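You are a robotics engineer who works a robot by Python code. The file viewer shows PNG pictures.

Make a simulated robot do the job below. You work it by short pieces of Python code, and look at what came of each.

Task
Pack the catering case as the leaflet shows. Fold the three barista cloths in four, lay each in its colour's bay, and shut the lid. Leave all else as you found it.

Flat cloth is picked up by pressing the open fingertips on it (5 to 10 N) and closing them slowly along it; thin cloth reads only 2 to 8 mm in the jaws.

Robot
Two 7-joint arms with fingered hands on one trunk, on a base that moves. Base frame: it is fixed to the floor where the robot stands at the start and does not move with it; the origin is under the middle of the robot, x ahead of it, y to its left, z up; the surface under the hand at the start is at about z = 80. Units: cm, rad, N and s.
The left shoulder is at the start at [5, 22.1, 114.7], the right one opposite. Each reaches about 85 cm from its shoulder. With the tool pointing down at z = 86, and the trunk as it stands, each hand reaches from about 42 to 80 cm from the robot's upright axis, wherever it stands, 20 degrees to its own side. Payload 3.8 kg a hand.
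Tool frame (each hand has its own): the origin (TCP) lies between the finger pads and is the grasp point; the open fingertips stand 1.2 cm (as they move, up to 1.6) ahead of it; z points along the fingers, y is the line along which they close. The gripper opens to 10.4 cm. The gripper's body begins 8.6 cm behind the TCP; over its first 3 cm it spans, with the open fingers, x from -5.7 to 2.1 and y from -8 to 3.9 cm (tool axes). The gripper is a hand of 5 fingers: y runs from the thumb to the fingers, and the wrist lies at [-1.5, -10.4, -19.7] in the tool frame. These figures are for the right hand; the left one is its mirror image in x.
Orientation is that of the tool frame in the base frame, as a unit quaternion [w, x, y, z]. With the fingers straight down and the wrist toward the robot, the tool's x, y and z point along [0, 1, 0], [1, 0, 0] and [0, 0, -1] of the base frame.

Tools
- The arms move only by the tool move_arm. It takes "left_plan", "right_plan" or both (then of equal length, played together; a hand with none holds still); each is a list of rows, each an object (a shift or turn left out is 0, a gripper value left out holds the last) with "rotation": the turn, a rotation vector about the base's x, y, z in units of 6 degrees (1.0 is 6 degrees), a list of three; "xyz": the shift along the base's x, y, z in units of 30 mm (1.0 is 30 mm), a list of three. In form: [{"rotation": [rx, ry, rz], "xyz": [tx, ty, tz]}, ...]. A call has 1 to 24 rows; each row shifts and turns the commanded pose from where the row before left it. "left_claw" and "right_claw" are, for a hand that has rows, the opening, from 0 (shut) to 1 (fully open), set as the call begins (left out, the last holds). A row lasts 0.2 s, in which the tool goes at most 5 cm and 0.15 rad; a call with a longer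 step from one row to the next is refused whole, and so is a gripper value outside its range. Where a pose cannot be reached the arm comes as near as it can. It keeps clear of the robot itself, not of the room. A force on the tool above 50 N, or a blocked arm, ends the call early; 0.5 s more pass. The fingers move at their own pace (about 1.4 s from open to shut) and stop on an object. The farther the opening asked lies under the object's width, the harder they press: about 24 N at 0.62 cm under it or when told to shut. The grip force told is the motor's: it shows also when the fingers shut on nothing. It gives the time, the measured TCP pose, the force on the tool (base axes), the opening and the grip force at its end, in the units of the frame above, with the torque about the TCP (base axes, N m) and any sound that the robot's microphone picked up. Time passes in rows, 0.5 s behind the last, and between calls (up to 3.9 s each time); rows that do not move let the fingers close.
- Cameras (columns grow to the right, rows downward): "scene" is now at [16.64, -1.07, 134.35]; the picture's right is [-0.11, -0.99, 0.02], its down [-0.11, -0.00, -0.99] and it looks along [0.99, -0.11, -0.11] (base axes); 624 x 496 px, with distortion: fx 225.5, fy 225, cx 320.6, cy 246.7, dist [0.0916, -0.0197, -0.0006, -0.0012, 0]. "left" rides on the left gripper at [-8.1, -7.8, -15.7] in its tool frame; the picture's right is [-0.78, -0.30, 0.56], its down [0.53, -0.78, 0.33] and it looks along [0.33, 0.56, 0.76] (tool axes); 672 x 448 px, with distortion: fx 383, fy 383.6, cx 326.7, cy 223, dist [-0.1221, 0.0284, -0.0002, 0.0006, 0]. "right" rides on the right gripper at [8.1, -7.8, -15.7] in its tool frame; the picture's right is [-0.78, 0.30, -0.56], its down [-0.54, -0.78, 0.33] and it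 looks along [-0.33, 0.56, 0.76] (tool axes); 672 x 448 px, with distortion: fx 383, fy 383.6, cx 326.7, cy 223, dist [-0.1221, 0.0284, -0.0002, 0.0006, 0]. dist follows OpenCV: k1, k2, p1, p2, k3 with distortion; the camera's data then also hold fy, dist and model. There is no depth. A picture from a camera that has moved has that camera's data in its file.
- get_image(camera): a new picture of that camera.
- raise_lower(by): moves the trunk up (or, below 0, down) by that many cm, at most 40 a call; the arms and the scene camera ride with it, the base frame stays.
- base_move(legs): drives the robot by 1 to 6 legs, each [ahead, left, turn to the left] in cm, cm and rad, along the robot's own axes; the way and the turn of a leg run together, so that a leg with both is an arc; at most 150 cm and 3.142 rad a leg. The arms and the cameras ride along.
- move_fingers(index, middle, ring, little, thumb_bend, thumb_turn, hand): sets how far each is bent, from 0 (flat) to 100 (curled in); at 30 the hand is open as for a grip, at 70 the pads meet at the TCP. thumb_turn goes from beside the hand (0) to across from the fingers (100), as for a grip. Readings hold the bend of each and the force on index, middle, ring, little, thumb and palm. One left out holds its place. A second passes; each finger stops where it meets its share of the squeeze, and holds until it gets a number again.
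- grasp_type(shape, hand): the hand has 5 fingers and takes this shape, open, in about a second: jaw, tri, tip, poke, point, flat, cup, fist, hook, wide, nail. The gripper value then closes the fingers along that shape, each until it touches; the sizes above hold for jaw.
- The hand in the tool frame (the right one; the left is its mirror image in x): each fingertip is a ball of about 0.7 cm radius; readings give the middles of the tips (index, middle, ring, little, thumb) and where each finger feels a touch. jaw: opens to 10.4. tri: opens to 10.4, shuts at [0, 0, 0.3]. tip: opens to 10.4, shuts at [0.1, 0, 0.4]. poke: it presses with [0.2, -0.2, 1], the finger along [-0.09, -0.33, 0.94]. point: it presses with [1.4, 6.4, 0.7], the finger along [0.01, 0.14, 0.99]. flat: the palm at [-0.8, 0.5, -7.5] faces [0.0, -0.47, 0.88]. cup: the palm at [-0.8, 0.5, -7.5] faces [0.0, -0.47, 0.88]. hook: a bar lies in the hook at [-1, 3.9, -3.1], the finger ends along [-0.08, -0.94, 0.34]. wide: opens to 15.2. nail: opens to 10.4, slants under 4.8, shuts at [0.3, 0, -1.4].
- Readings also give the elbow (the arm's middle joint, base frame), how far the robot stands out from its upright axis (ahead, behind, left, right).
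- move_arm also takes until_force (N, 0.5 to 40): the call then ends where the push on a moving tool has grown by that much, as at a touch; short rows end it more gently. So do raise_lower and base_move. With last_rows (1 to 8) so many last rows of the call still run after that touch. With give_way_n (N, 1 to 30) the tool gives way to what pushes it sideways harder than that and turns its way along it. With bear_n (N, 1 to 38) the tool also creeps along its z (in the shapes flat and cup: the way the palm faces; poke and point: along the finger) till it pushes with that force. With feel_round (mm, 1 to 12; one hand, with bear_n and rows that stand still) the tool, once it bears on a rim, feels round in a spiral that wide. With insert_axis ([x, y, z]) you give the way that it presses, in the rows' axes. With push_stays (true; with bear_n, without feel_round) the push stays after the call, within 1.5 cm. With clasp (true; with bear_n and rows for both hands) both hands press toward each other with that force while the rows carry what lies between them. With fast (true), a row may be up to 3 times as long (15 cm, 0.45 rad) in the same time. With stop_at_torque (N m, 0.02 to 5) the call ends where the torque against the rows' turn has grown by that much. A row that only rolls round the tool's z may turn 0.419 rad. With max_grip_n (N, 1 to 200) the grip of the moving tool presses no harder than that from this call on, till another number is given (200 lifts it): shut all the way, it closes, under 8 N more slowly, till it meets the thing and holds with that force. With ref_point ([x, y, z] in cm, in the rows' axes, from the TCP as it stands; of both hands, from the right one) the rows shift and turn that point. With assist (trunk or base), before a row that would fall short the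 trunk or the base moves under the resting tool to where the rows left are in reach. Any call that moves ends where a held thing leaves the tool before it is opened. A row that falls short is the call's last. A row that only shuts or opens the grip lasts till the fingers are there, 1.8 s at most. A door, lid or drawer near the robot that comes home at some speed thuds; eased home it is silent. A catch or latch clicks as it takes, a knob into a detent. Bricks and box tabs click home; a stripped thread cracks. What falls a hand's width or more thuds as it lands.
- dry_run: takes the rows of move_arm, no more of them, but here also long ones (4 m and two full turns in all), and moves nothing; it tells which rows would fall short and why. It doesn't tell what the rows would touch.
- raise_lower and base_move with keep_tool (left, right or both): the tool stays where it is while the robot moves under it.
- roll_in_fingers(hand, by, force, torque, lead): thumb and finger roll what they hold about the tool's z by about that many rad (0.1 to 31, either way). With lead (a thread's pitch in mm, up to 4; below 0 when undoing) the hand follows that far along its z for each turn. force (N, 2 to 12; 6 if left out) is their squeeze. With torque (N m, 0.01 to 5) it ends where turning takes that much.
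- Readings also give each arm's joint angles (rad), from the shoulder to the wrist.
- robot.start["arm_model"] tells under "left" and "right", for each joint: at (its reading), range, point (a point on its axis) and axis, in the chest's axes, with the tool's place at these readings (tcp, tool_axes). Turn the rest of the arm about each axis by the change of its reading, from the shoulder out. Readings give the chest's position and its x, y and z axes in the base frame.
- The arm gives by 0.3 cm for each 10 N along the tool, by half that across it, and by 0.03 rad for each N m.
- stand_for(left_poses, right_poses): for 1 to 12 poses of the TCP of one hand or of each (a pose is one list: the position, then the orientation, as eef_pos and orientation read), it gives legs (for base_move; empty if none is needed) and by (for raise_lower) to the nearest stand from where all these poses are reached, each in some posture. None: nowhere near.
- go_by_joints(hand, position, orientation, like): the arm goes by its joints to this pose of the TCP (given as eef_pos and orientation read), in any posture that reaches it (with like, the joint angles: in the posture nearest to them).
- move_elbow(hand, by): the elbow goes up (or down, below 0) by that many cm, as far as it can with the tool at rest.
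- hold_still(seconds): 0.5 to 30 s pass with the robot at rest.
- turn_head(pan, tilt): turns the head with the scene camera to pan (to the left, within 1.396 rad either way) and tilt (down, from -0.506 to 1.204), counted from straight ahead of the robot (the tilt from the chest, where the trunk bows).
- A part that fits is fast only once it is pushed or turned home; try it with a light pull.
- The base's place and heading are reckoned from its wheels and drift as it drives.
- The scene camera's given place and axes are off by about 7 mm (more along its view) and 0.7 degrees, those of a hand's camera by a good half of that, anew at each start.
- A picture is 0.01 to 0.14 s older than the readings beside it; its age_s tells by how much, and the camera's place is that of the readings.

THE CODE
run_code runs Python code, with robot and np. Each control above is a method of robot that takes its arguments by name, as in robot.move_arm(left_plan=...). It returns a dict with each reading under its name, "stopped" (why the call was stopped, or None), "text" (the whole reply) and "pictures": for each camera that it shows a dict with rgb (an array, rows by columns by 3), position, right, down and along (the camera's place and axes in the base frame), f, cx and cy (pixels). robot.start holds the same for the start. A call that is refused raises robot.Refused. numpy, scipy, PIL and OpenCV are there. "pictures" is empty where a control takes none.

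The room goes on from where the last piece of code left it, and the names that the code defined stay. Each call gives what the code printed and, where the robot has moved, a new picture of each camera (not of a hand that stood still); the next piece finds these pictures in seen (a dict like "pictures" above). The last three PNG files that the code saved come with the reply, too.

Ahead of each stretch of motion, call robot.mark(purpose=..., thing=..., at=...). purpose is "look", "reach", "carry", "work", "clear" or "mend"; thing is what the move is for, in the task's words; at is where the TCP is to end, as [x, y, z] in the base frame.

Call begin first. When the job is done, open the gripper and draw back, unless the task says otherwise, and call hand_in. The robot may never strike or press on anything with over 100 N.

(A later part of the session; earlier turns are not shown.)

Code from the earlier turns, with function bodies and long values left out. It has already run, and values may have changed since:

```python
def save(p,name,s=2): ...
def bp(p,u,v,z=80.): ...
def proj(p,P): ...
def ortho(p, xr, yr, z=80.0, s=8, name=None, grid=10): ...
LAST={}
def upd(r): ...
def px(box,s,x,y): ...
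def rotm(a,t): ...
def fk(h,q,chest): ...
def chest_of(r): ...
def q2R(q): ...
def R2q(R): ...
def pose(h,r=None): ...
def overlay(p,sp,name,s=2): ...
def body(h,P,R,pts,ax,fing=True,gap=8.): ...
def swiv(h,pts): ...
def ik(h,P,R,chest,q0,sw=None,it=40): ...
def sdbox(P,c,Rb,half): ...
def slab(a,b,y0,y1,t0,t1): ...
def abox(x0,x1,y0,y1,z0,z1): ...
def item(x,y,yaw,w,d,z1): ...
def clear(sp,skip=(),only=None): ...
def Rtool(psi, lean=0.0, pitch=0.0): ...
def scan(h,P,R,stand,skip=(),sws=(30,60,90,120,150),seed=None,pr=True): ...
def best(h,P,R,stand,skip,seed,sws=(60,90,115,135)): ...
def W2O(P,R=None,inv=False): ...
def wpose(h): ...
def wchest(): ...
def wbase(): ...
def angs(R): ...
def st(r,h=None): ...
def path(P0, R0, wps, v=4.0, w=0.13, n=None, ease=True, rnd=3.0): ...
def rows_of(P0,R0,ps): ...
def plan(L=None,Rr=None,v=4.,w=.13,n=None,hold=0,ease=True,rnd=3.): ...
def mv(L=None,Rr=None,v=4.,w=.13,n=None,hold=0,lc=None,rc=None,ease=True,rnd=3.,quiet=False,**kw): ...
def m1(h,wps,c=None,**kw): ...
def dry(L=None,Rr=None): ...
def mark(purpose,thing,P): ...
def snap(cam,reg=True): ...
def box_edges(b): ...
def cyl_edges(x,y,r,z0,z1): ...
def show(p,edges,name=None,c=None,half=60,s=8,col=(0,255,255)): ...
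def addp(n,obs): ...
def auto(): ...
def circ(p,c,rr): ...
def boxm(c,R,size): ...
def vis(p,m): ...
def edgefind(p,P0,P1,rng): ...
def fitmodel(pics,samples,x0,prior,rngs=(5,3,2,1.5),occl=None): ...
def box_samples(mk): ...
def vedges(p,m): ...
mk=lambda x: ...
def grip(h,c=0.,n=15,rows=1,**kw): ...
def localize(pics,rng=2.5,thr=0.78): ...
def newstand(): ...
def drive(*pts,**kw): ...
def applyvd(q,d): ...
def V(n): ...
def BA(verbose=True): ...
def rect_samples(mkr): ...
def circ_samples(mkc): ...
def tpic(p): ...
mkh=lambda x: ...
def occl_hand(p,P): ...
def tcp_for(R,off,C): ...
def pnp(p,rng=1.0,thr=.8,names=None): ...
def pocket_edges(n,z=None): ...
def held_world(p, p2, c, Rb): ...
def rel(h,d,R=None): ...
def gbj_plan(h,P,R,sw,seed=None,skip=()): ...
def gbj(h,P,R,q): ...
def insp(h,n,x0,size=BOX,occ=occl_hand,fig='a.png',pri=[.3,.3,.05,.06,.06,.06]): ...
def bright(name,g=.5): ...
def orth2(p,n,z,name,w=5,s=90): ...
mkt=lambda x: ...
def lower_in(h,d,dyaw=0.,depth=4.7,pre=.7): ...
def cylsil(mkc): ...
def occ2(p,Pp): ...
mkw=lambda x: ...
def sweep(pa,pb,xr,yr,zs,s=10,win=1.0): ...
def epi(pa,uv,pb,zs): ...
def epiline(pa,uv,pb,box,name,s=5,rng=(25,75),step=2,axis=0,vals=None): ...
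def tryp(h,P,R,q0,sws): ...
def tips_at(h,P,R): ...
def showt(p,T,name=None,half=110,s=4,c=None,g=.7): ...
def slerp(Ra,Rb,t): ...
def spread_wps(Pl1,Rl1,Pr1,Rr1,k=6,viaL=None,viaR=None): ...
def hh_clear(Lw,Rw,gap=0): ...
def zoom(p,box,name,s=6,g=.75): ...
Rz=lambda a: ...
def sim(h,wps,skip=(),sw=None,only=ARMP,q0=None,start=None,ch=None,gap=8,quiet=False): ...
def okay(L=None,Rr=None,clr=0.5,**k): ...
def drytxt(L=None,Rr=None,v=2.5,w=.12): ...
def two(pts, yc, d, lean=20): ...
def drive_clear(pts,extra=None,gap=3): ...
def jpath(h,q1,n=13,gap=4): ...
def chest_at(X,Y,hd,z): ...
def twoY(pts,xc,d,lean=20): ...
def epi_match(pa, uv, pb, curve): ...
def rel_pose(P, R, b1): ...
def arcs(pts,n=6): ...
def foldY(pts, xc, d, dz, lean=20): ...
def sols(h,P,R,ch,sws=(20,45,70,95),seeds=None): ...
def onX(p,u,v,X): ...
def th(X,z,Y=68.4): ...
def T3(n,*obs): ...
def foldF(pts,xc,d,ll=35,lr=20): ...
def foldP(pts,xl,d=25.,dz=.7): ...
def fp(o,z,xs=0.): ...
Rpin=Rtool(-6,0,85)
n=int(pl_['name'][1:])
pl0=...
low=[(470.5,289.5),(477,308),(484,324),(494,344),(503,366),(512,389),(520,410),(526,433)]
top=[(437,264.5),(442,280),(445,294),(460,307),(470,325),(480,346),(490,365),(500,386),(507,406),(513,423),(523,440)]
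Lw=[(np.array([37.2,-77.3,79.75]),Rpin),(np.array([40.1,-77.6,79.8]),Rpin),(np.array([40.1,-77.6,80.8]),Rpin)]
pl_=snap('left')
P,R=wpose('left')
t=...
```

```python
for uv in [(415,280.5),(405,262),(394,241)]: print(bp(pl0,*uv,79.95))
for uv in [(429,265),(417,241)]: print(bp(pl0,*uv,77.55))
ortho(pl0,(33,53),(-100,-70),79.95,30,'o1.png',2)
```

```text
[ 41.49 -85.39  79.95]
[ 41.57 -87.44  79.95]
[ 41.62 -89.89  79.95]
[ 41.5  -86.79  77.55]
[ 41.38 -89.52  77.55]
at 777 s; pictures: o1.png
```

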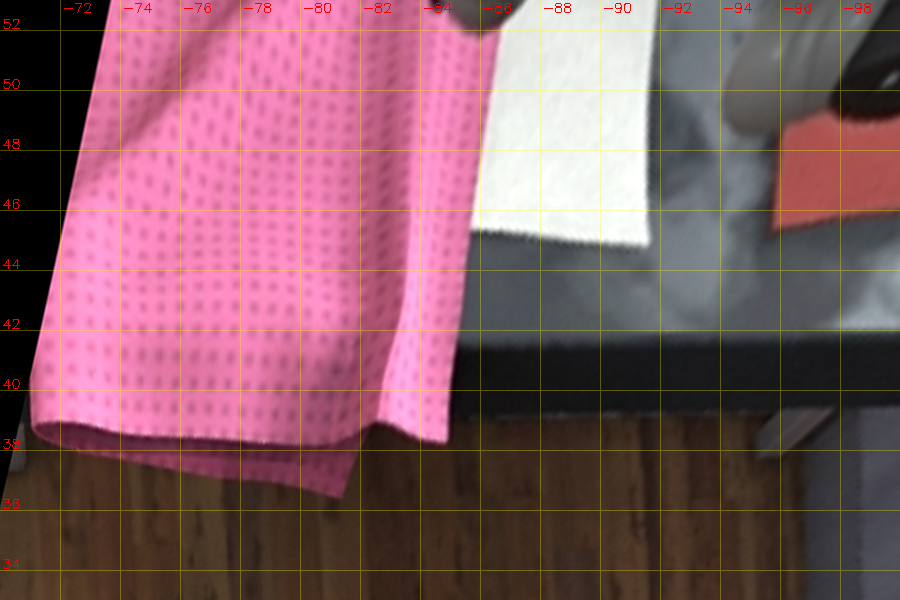

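```python
for P in ([39.3,-81.3,77.1],[39.3,-79.9,77.3],[39.2,-78.4,77.6],[39.1,-77.1,77.9],[39.1,-82.6,77.0],[41.35,-77.7,77.55],[41.35,-79,77.55],[40.5,-77.5,77.46],[39.95,-77.71,77.06],[39.2,-77.8,79.1]): print(P,np.round(proj(pl_,np.array(P)),1))
for uv in [(342,346),(360,340),(380,340),(400,340),(442,333)]:
    print(uv,[np.round(onX(pl_,*uv,X),2) for X in (39.2,40,40.8)])
pr=snap('right');ps=snap('scene')
zoom(ps,(245,270,325,340),'b.png',12)
zoom(pr,(10,90,190,260),'a.png',6)
```

```text
[39.3, -81.3, 77.1] [[417.4 337.4]]
[39.3, -79.9, 77.3] [[385.2 347.5]]
[39.2, -78.4, 77.6] [[350.8 355.5]]
[39.1, -77.1, 77.9] [[321.9 361. ]]
[39.1, -82.6, 77.0] [[446.8 325. ]]
[41.35, -77.7, 77.55] [[355.7 363.3]]
[41.35, -79, 77.55] [[379.4 352.1]]
[40.5, -77.5, 77.46] [[345.9 366.9]]
[39.95, -77.71, 77.06] [[348.4 373.8]]
[39.2, -77.8, 79.1] [[326.8 328.9]]
(342, 346) [array([ 39.2, -78.2,  78.1]), array([ 40. , -77.9,  78.3]), array([ 40.8, -77.6,  78.5])]
(360, 340) [array([ 39.2, -79. ,  78. ]), array([ 40. , -78.8,  78.2]), array([ 40.8, -78.5,  78.3])]
(380, 340) [array([ 39.2, -79.9,  77.6]), array([ 40. , -79.6,  77.8]), array([ 40.8, -79.4,  77.9])]
(400, 340) [array([ 39.2, -80.6,  77.3]), array([ 40. , -80.4,  77.4]), array([ 40.8, -80.3,  77.5])]
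(442, 333) [array([ 39.2, -82.3,  76.8]), array([ 40. , -82.2,  76.9]), array([ 40.8, -82.1,  77. ])]
at 777 s; pictures: b.png, a.png
```

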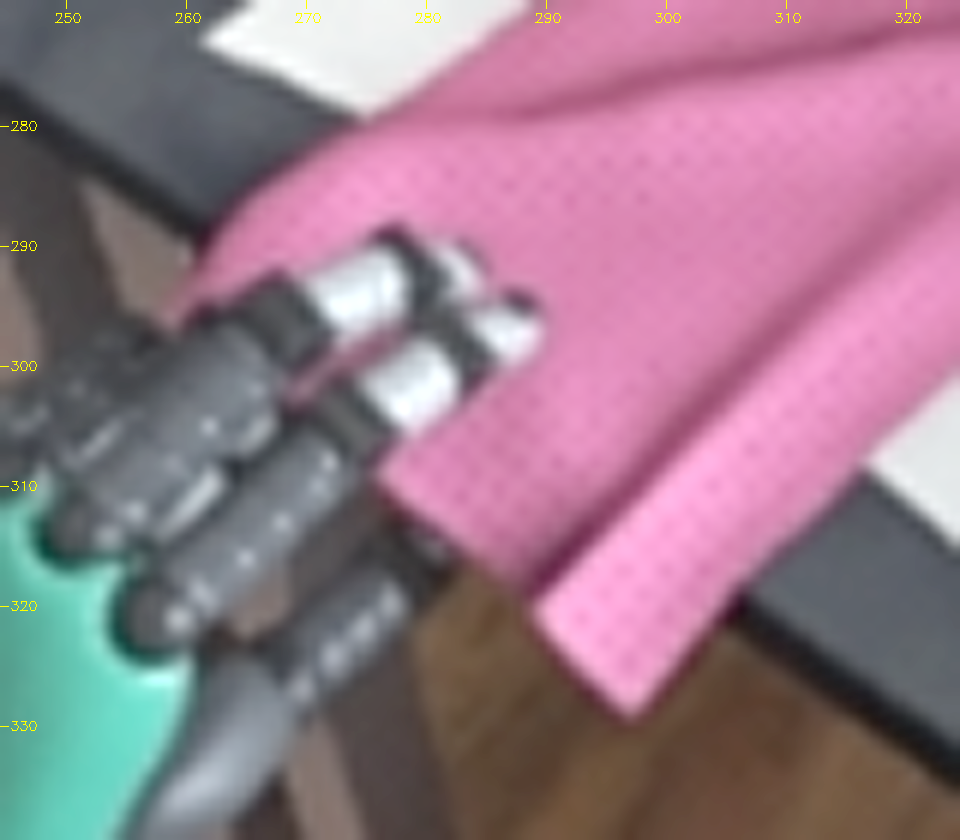

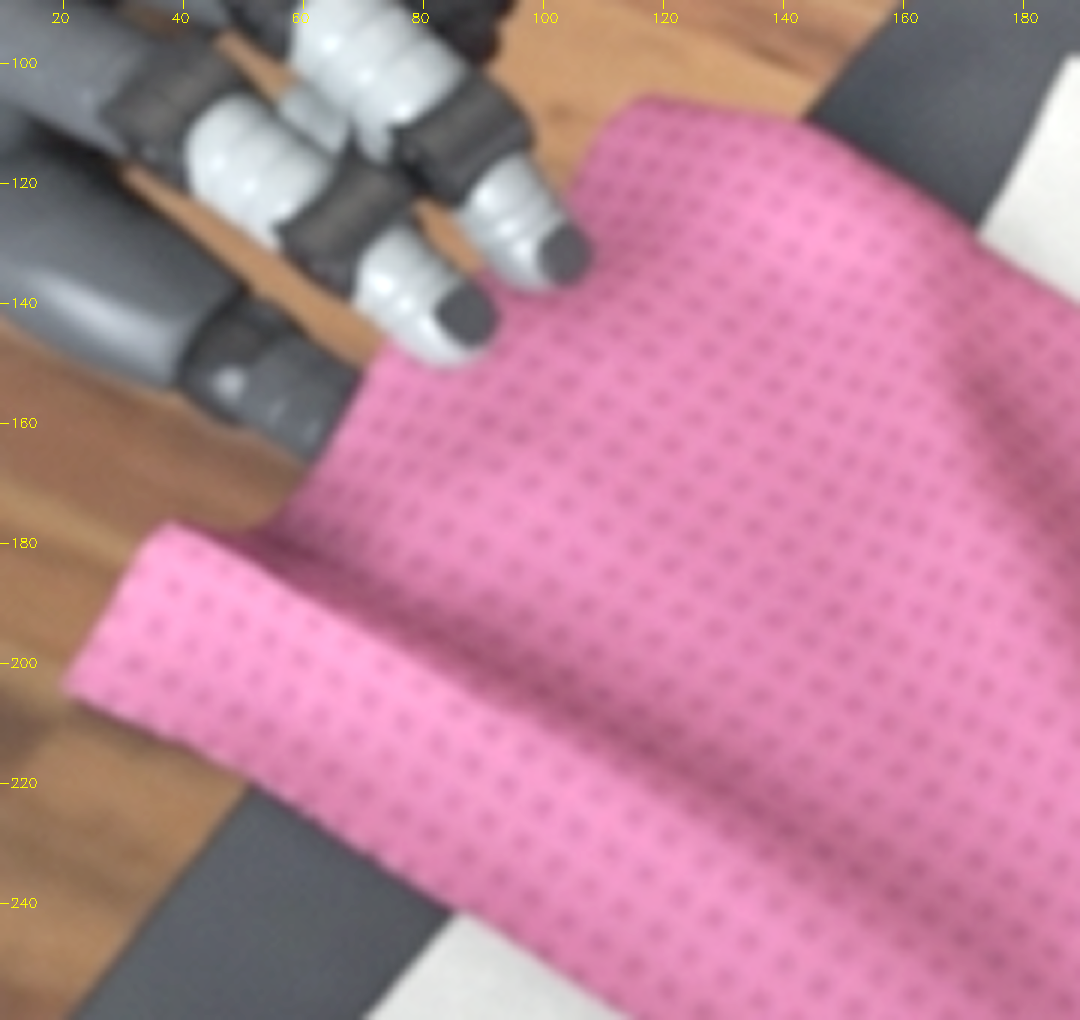

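```python
P,R=wpose('left')
tips=[P+R@np.array(t) for t in LAST['left_fingertips']]
for t in tips: print(np.round(proj(pl_,t),1),np.round(proj(pr,t),1),np.round(proj(ps,t),1))
ortho(pr,(33,53),(-100,-60),79.95,24,'o1.png',2)
```

```text
[[320.7 239. ]] [[ 79.1 133.4]] [[281.9 298.5]]
[[294.3 254.6]] [[ 93.9 119.9]] [[276.9 293.8]]
[[198.4 315.1]] [[ 57.8 103. ]] [[253.9 314.4]]
[[165.3 330.2]] [[61.4 93.8]] [[248.5 313.6]]
[[348.3 373.8]] [[ 91.7 168.7]] [[280.  312.3]]
at 777 s; pictures: o1.png
```

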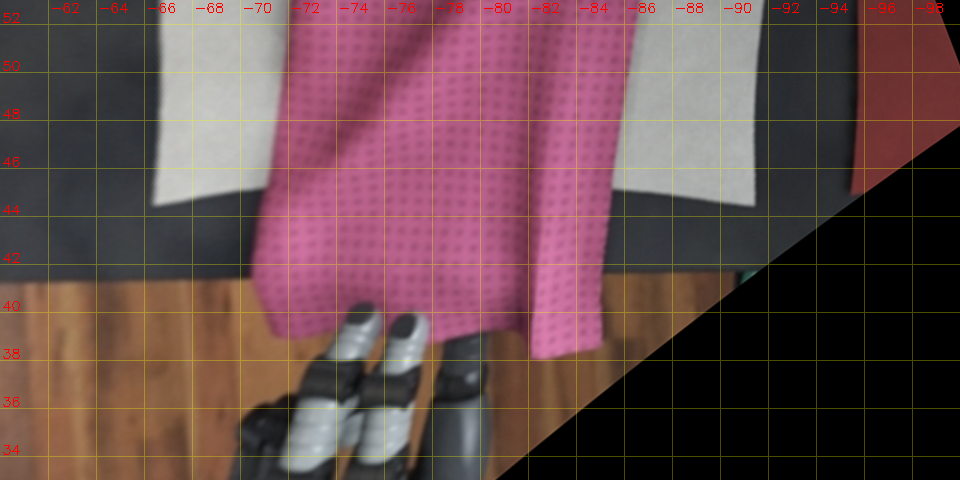

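```python
mv(L=[(np.array([39.3,-77.6,80.8]),Rpin)],n=2,hold=1,quiet=True)
print(LAST['left_finger forces'],LAST['left_force'],LAST['left_finger_gap'])
if LAST['left_finger forces'][4]<1.5:
    r=grip('left',0.0,n=20,rows=2)
```

```text
[0.0, 0.1, 0.0, 0.0, 0.0, 0.0] [0.0, 0.7, 0.1] 4.65
t 781.0 stopped: None | base [  12.01 -111.01    0.86] chest [  11.8 -110.9  119.9]
  left [ 39.37 -77.57  80.93] [-10.3  -0.3  85.5] F [-0.2  0.3  1. ] gap 0.01 grip 19.9 ff [0.0, 0.0, 0.1, 0.1, 0.0, 0.0] 
     q [ 0.07  0.02 -0.17  1.1   2.46 -1.32 -2.41] sw 1 clr (3.0, 'hand', 'table')
  > left joints allow a turn about the tool's z of: [1.047, -2.269]
  > stops so far: 1
  tips [[-0.84, 0.22, 0.36], [0.92, 0.29, 0.52], [2.51, -0.69, -5.76], [3.59, -0.8, -6.37], [-0.05, -1.11, 0.33]]
at 781 s; pictures: scene, left
```

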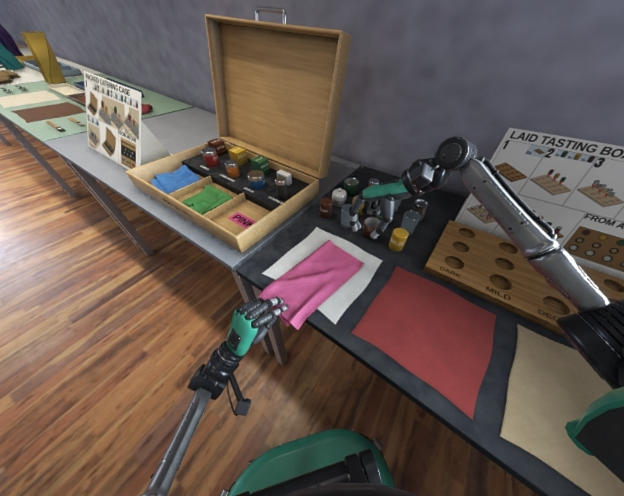

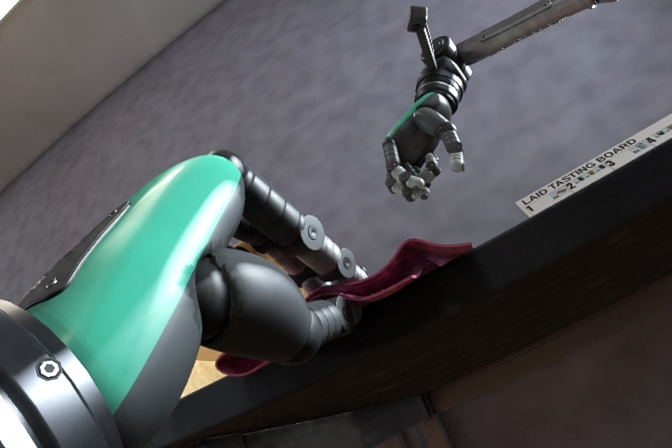

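```python
pl_=snap('left');pr=snap('right')
zoom(pl_,(270,220,490,390),'a.png',6)
zoom(pr,(10,90,190,260),'b.png',6)
```

```text
at 781 s; pictures: a.png, b.png
```

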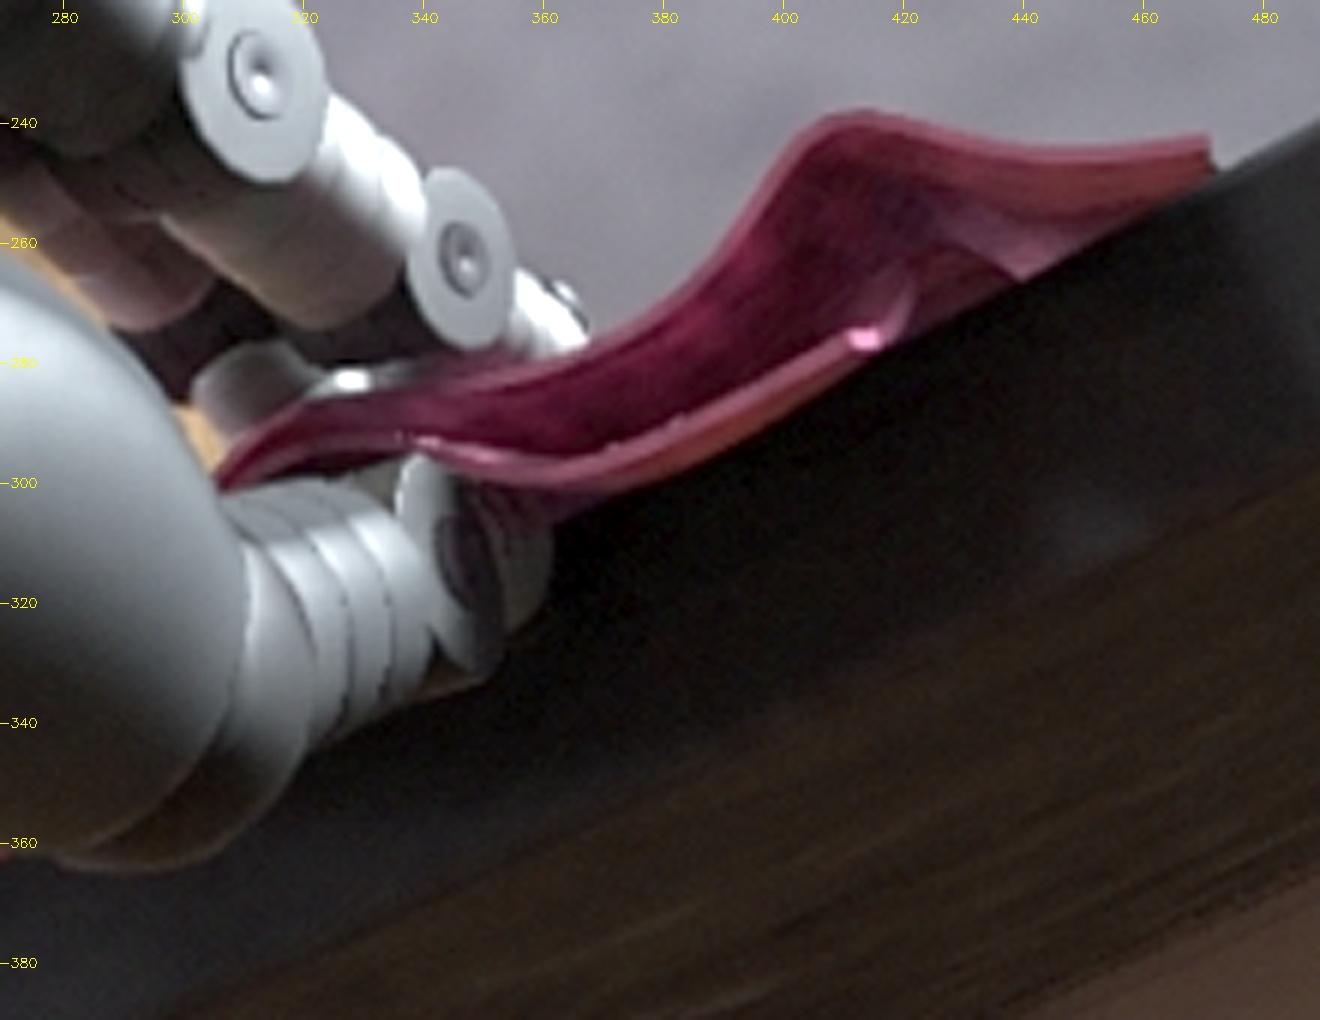

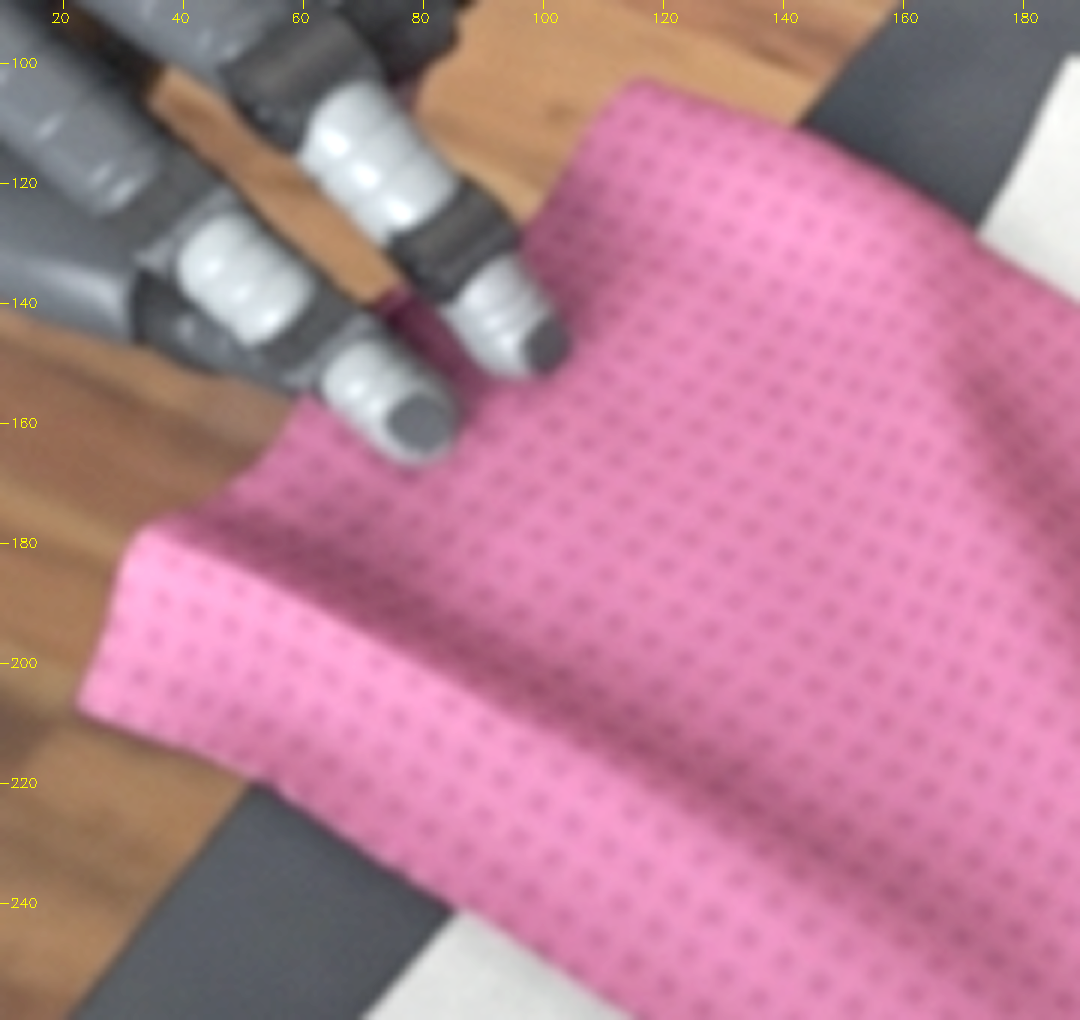

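```python
edge=40.6
lift=[(np.array([edge+.6,-77.8,85.]),Rtool(-6,0,75)),(np.array([edge+4,-78.1,93]),Rtool(-6,0,50)),(np.array([edge+7,-78.4,102]),Rtool(-6,0,22)),(np.array([edge+5,-78,110]),Rtool(-4,0,0))]
print(hh_clear(lift,[wpose('right')]*4))
t=drytxt(L=lift,v=2.5,w=.12);print(t)
if 'every row' in t:
    mark('carry','pink cloth',lift[-1][0])
    mv(L=lift,v=2.5,w=.12,hold=2)
```

```text
hand-hand (np.float64(12.9), 'fing', 'hand', 13) dist 17.1 26.2
None
every row is in reach
t 785.4 stopped: None | base [  12.01 -111.02    0.86] chest [  11.8 -110.9  119.9]
  left [ 45.58 -78.02 109.9 ] [-4.1 -0.2  0.1] F [-1.   0.1  0. ] gap 0.01 grip 8.5 ff [0.1, 0.1, 0.1, 0.0, 0.0, 0.1] 
     q [ 2.68  0.18 -2.44  1.79  2.74 -0.44 -0.22] sw 152 clr (32.1, 'hand', 'bottles')
  > left joints allow a turn about the tool's z of: [1.92, -0.873]
  > stops so far: 1
at 786 s; pictures: scene, left
```

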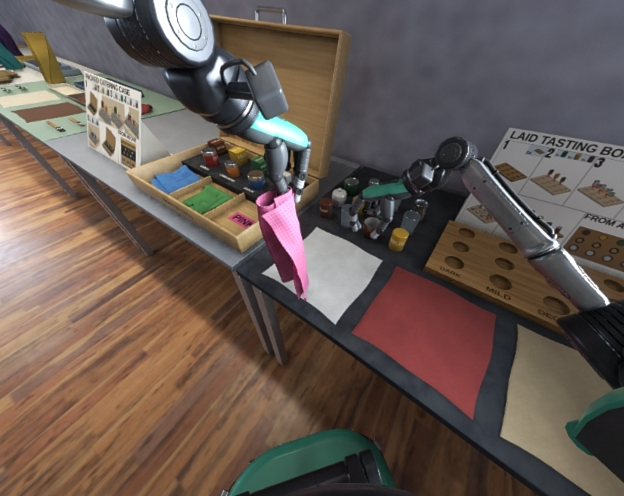

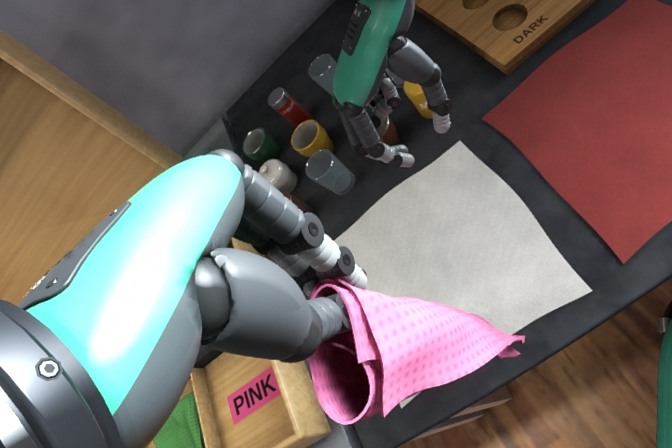

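```python
ps=snap('scene');pl_=snap('left');pr=snap('right')
zoom(ps,(230,150,340,320),'a.png',6)
zoom(pl_,(280,230,540,448),'b.png',5)
save(pr,'c.png')
```

```text
at 789 s; pictures: a.png, b.png, c.png
```

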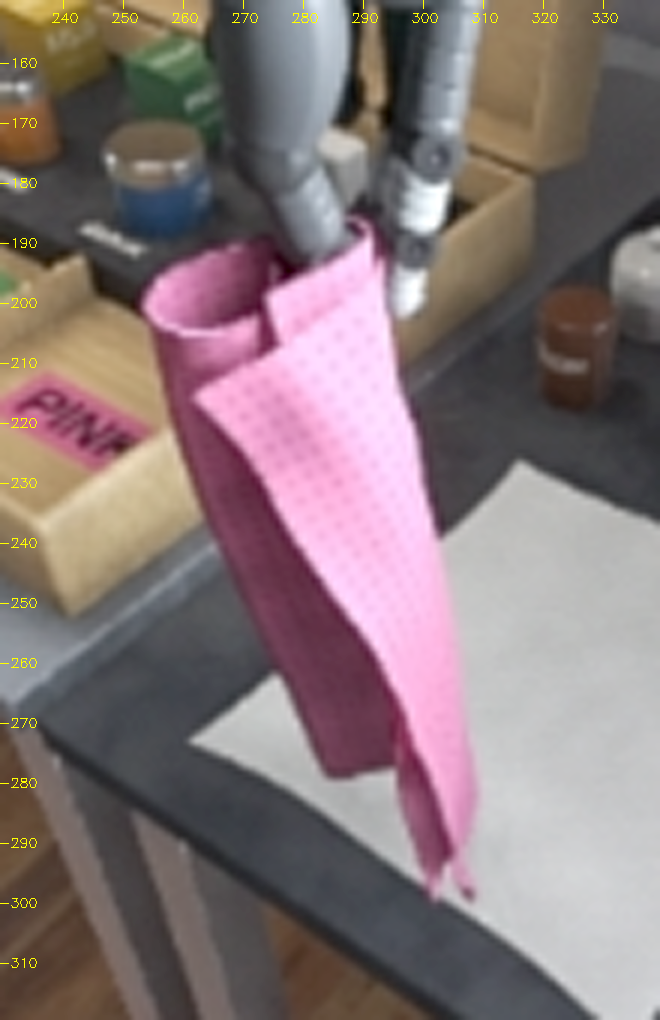

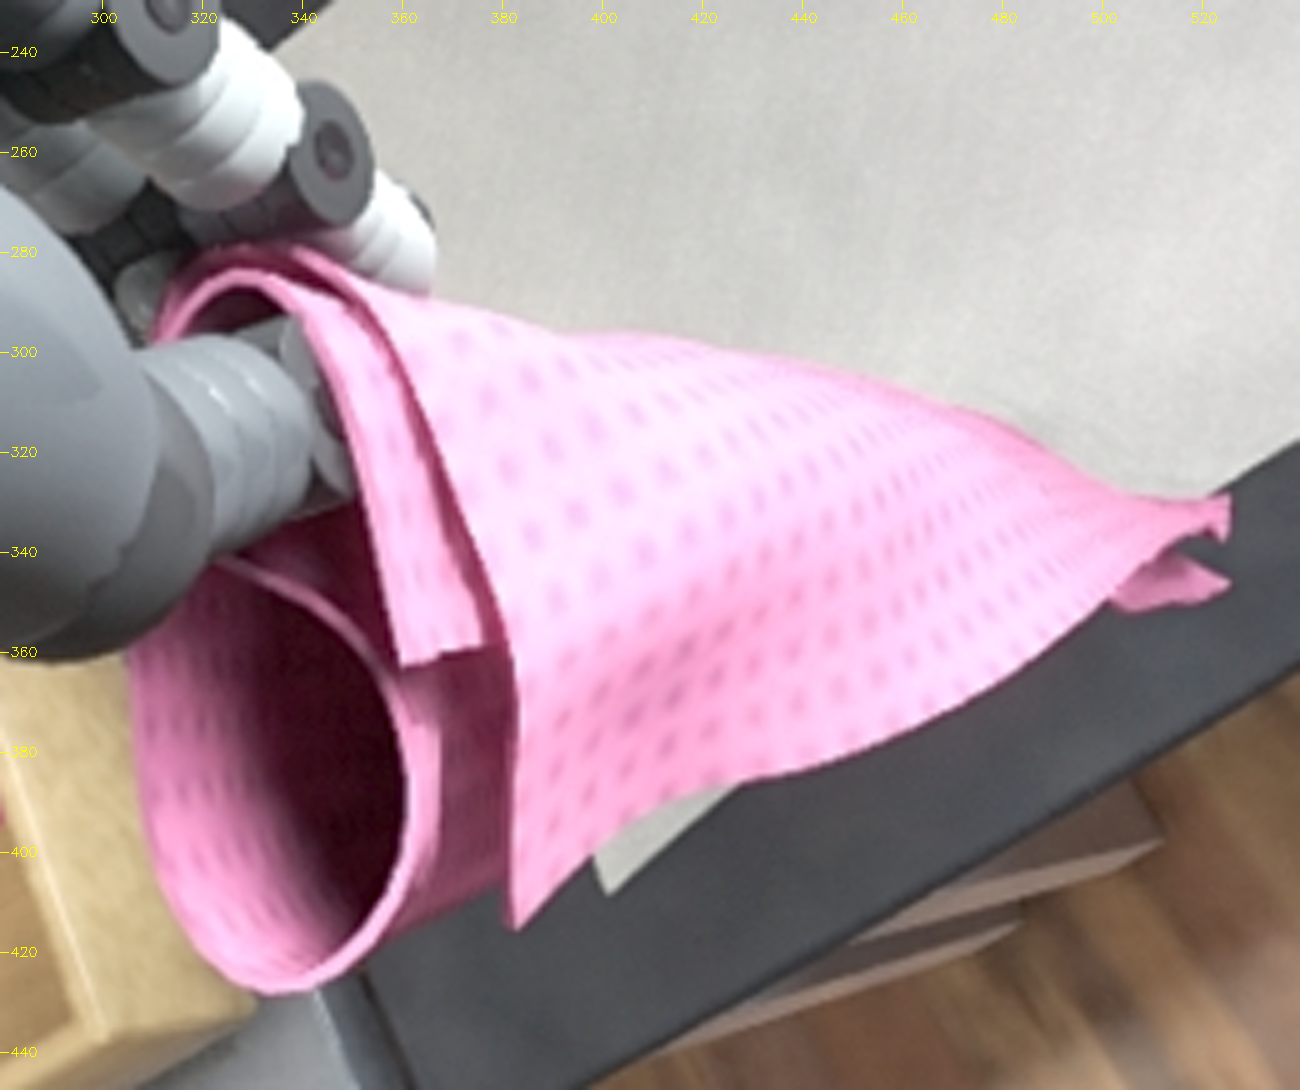

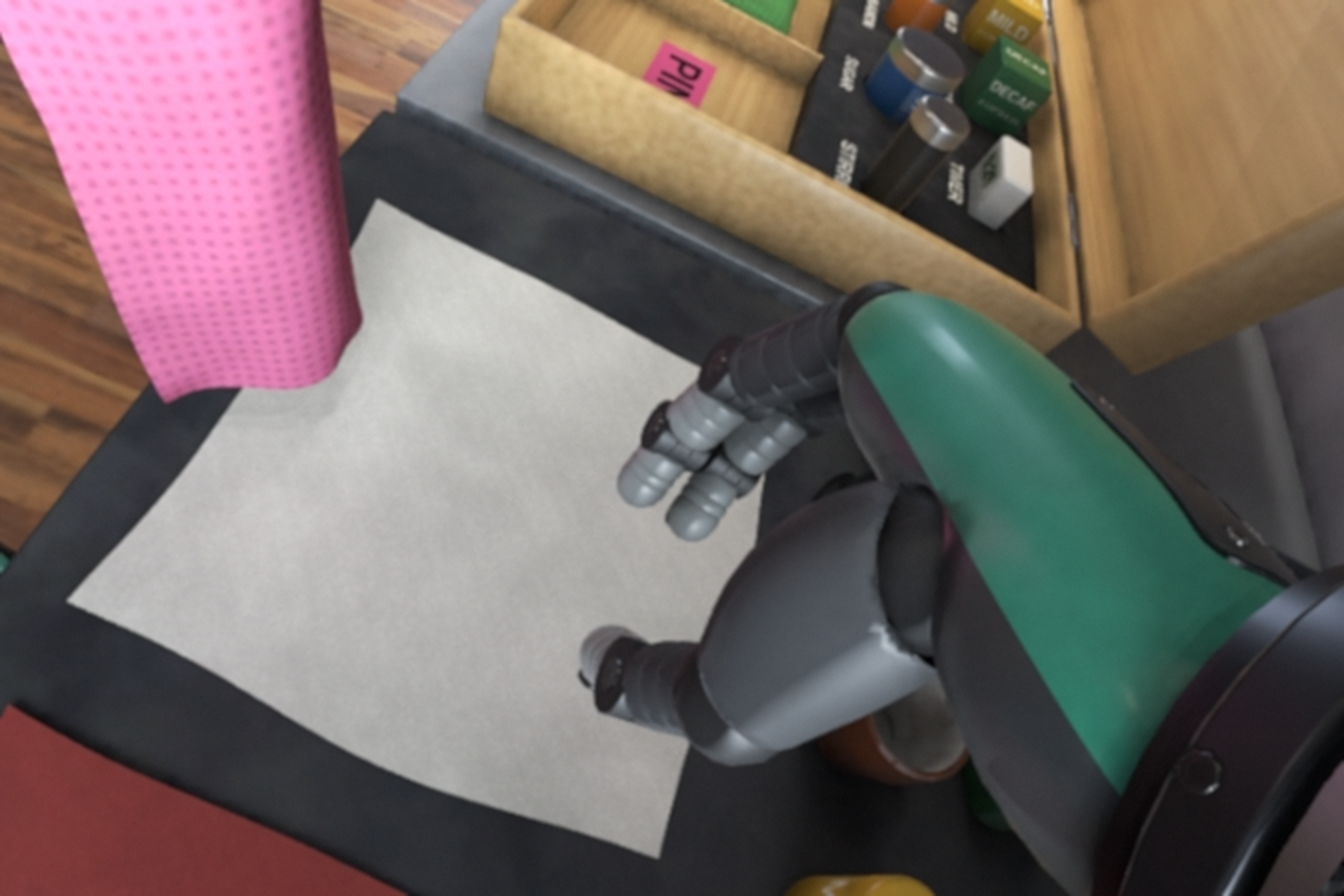

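```python
T3('top corner',(ps,262,216),(pl_,383,415))
T3('inner corner',(ps,274,198.5),(pl_,360,362))
T3('loop',(ps,253.5,201),(pl_,338,428))
T3('botA',(ps,308,299),(pl_,525,329),(pr,83,201))
T3('botB',(ps,301.5,299.5),(pl_,525,346))
P,R=wpose('left');print(P)
for uv in [(325,343),(345,352),(360,370),(362,395),(352,418),(318,415),(308,385),(306,360)]: print(uv,np.round(bp(pl_,*uv,110.3),1))
print(LAST['left_fingertips'],LAST['left_grip_force'])
```

```text
top corner [ 40.7 -77.6 108.3] [[-0.3, -0.1], [0.4, -1.0]]
inner corner [ 42.5 -79.1 111.3] [[-0.3, -0.0], [0.3, -0.9]]
loop [ 40.8 -76.4 110.6] [[0.3, 0.1], [-0.5, 0.9]]
botA [ 44.5 -83.7  83.5] [[0.6, 0.1], [-0.2, 1.0], [0.4, -0.8]]
botB [ 43.  -82.9  84.5] [[0.3, -0.1], [-0.1, 0.8]]
[ 45.58 -78.02 109.9 ]
(325, 343) [ 44.5 -77.3 110.3]
(345, 352) [ 43.6 -78.1 110.3]
(360, 370) [ 42.5 -78.4 110.3]
(362, 395) [ 41.6 -78.  110.3]
(352, 418) [ 40.9 -77.1 110.3]
(318, 415) [ 41.8 -75.5 110.3]
(308, 385) [ 43.2 -75.6 110.3]
(306, 360) [ 44.3 -75.9 110.3]
[[-1.02, 0.22, 0.45], [0.86, 0.05, 0.32], [2.53, -0.43, -6.56], [3.69, -0.5, -7.08], [-0.07, -0.96, 0.36]] 8.5
at 789 s; pictures: none, as the robot has not moved
```

```python
goal=(-2.5,-63.,0.)
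pts=[goal]
A_=arcs(pts)
print(A_ if len(A_)<12 else len(A_))
print(drive_clear(A_))
P,R=wpose('left')
b=wbase()
def relw(P,b0,b1):
    c,s=np.cos(b0[2]),np.sin(b0[2]);d=P[:2]-np.array(b0[:2]);r=np.array([c*d[0]+s*d[1],-s*d[0]+c*d[1]])
    c,s=np.cos(b1[2]),np.sin(b1[2]);return np.array([b1[0]+c*r[0]-s*r[1],b1[1]+s*r[0]+c*r[1]])
for a in A_: print(np.round(a,2),np.round(relw(P,b,a),1),np.round(relw(wpose('right')[0],b,a),1))
ch2=chest_at(-2.5,-63,0,119.9)
for P_,pt in [((46,-46,108),-38),((52.5,-46,102),-36),((66,-46,95.3),-10),((51.5,-46,83.3),4)]:
    print(P_);sols('left',np.array(P_,float),Rtool(0,0,pt),ch2,sws=(60,90,120,150))
```

```text
[(np.float64(6.77609862749099), np.float64(-104.17556798526287), np.float64(0.7181353724518427)), (np.float64(2.5776192492176246), np.float64(-96.64914986819701), np.float64(0.5745082979614742)), (np.float64(-0.5003452135133895), np.float64(-88.59928443274725), np.float64(0.43088122347110563)), (np.float64(-2.3944093187081528), np.float64(-80.19174496343183), np.float64(0.2872541489807371)), (np.float64(-3.0655680382299817), np.float64(-71.59967043303502), np.float64(0.1436270744903686)), (np.float64(-2.5), np.float64(-63.0), np.float64(0.0))]
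drive clearance (7.7, 'fing', 'bottles', array([  12. , -111. ,    0.9]))
7.7
[   6.78 -104.18    0.72] [ 44.7 -76.3] [ 59.3 -86.6]
[  2.58 -96.65   0.57] [ 44.1 -74.5] [ 57.1 -86.8]
[ -0.5  -88.6    0.43] [ 43.8 -72.6] [ 54.9 -86.6]
[ -2.39 -80.19   0.29] [ 43.7 -70.7] [ 52.7 -86.2]
[ -3.07 -71.6    0.14] [ 43.9 -68.8] [ 50.6 -85.4]
[ -2.5 -63.    0. ] [ 44.4 -67. ] [ 48.6 -84.3]
(46, -46, 108)
    90 [ 1.85  0.67 -1.54  1.45 -1.43  1.74 -2.37]
    90 [ 1.85  0.67 -1.54  1.45  1.71 -1.75  0.77]
    120 [ 2.28  0.56 -2.17  1.45 -1.02  1.44 -2.48]
    120 [ 2.28  0.56 -2.17  1.45  2.12 -1.44  0.66]
(52.5, -46, 102)
    60 [ 1.42  0.43 -0.98  1.16 -2.    1.89 -2.58]
    60 [ 1.42  0.43 -0.98  1.16  1.14 -1.89  0.56]
    90 [ 1.74  0.52 -1.56  1.16 -1.54  1.63 -2.53]
    90 [ 1.74  0.52 -1.56  1.16  1.6  -1.63  0.61]
    120 [ 2.06  0.43 -2.14  1.16 -1.08  1.37 -2.6 ]
    120 [ 2.06  0.43 -2.14  1.16  2.06 -1.37  0.55]
(66, -46, 95.3)
    60 [ 1.37  0.31 -1.03  0.89 -2.27  1.3  -2.7 ]
    60 [ 1.37  0.31 -1.02  0.89  0.87 -1.3   0.44]
    90 [ 1.61  0.38 -1.58  0.89 -1.83  1.11 -2.59]
    90 [ 1.61  0.38 -1.58  0.89  1.31 -1.11  0.55]
    120 [ 1.85  0.31 -2.13  0.89 -1.35  0.9  -2.59]
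    120 [ 1.85  0.31 -2.13  0.89  1.79 -0.9   0.55]
    150 [ 2.    0.16 -2.57  0.88 -0.86  0.75 -2.71]
    150 [ 2.    0.16 -2.57  0.88  2.28 -0.75  0.44]
(51.5, -46, 83.3)
    60 [ 0.71  0.73 -0.92  1.82 -2.77  1.16 -2.24]
    60 [ 0.71  0.73 -0.92  1.82  0.38 -1.16  0.9 ]
    90 [ 1.31  0.86 -1.65  1.82 -2.61  0.99 -1.84]
    90 [ 1.31  0.86 -1.65  1.82  0.54 -0.99  1.3 ]
    120 [ 1.86  0.68 -2.34  1.82 -2.53  0.77 -1.42]
    120 [ 1.86  0.68 -2.34  1.82  0.61 -0.77  1.72]
at 789 s; pictures: none, as the robot has not moved
```

```python
mark('carry','pink cloth',[44.4,-67,110])
drive((-2.5,-63.,0.))
r=robot.turn_head(pan=0.2,tilt=0.72);upd(r)
ps=snap('scene');pl_=snap('left');pr=snap('right');localize([ps,pl_,pr],3.)
print(wbase(),wpose('left')[0],wpose('right')[0])
```

```text
t 791.7 stopped: None | base [ -1.78 -63.58  -0.01] chest [ -2.2 -63.8 119.9]
  left [ 44.84 -69.09 109.99] [-54.7  -0.2   0.1] F [-0.5 -0.6  0.5] gap 0.01 grip 8.0 ff [0.1, 0.0, 0.0, 0.0, 0.0, 0.0] 
     q [ 2.68  0.18 -2.44  1.79  2.74 -0.44 -0.22] sw 152 clr (29.7, 'hand', 'cR')
  right [ 48.63 -86.47  95.43] [ 39.6 -15.1   0.3] F [-0.2 -0.5  0.8] gap 3.31 grip 0.1 ff [0.1, 0.0, 0.0, 0.1, 0.1, 0.0] 
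     q [ 0.61  0.8  -0.28  1.72  1.35 -1.42 -0.21] sw 48 clr (17.8, 'hand', 'table')
  > stops so far: 1
loc [0.336, -1.686, -0.008] [('S346', 19), ('R348', 1)] med 0.05 max 0.7
(np.float64(-1.6415741412318023), np.float64(-62.36802484524252), np.float64(0.004547680097489324)) [ 44.92 -67.6  110.06] [ 48.88 -85.13  95.34]
at 794 s; pictures: scene, right, left
```

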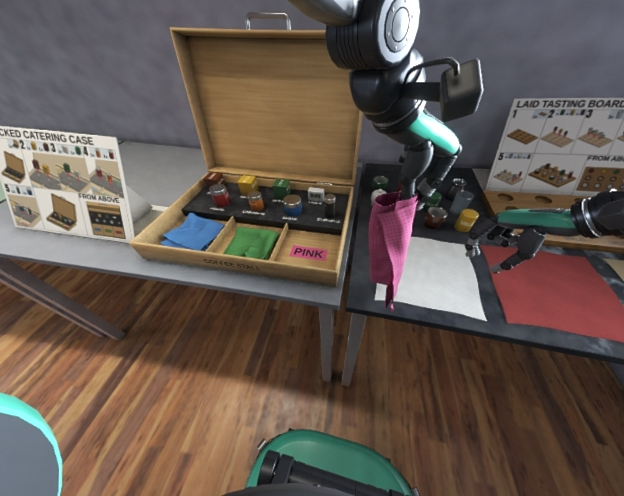

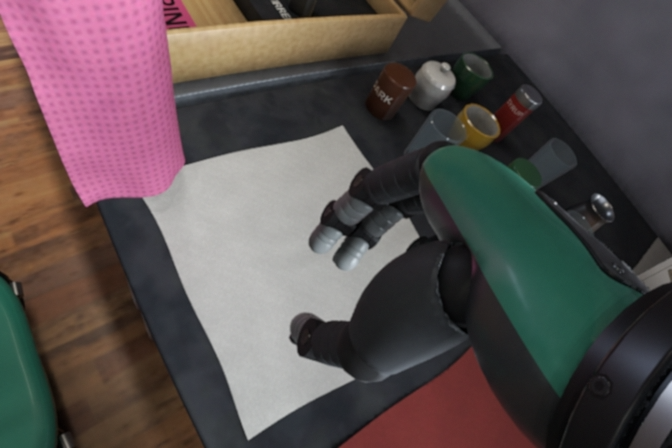

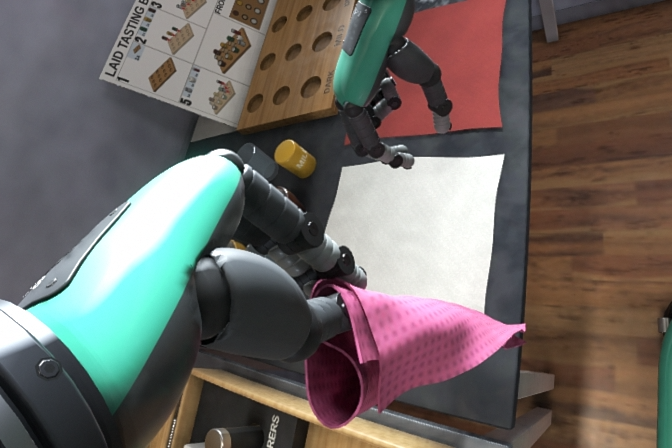

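```python
bayY=-46.3
Lw=[(np.array([39.5,-60,110.]),Rtool(-35,0,0)),(np.array([39.0,bayY-2,109.8]),Rtool(-5,0,-8)),(np.array([45.5,bayY,108.3]),Rtool(0,0,-38))]
t=drytxt(L=Lw,v=2.2,w=.10);print(t)
sim('left',Lw)
if 'every row' in t:
    mark('carry','pink cloth',Lw[-1][0])
    mv(L=Lw,v=2.2,w=.10,hold=2)
```

```text
every row is in reach
sim left worst (22.9, 'hand', 'cF', array([ 45.5, -46.3, 108.3])) err 0.02 margin 0.0 min|q6| 0.32 q [ 2.47  0.48 -2.44  1.52  2.34 -1.3   0.6 ] sw 134
t 797.6 stopped: None | base [ -1.64 -62.37   0.01] chest [ -2.  -62.5 119.7]
  left [ 45.6  -46.44 108.29] [ -0.2  -0.1 -37.8] F [-0.7  0.7 -0.6] gap 0.01 grip 8.9 ff [0.0, 0.1, 0.0, 0.0, 0.0, 0.1] 
     q [ 2.31  0.61 -2.16  1.52  2.11 -1.44  0.71] sw 119 clr (23.0, 'hand', 'cF')
  > left joints allow a turn about the tool's z of: [1.92, -1.396]
  > stops so far: 1
at 798 s; pictures: scene, left
```

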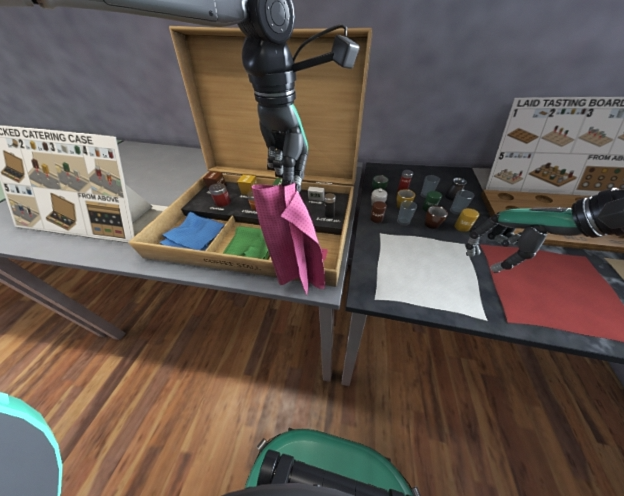

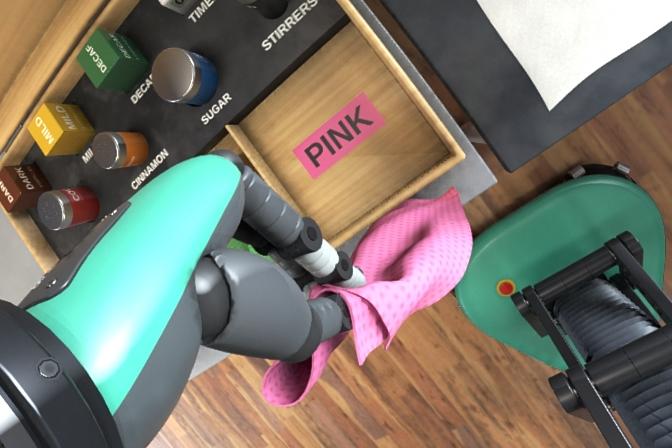

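```python
ps=snap('scene');pl_=snap('left');pr=snap('right')
zoom(ps,(235,150,345,305),'a.png',7)
zoom(pl_,(250,175,490,420),'b.png',5)
save(pr,'c.png')
```

```text
at 799 s; pictures: a.png, b.png, c.png
```

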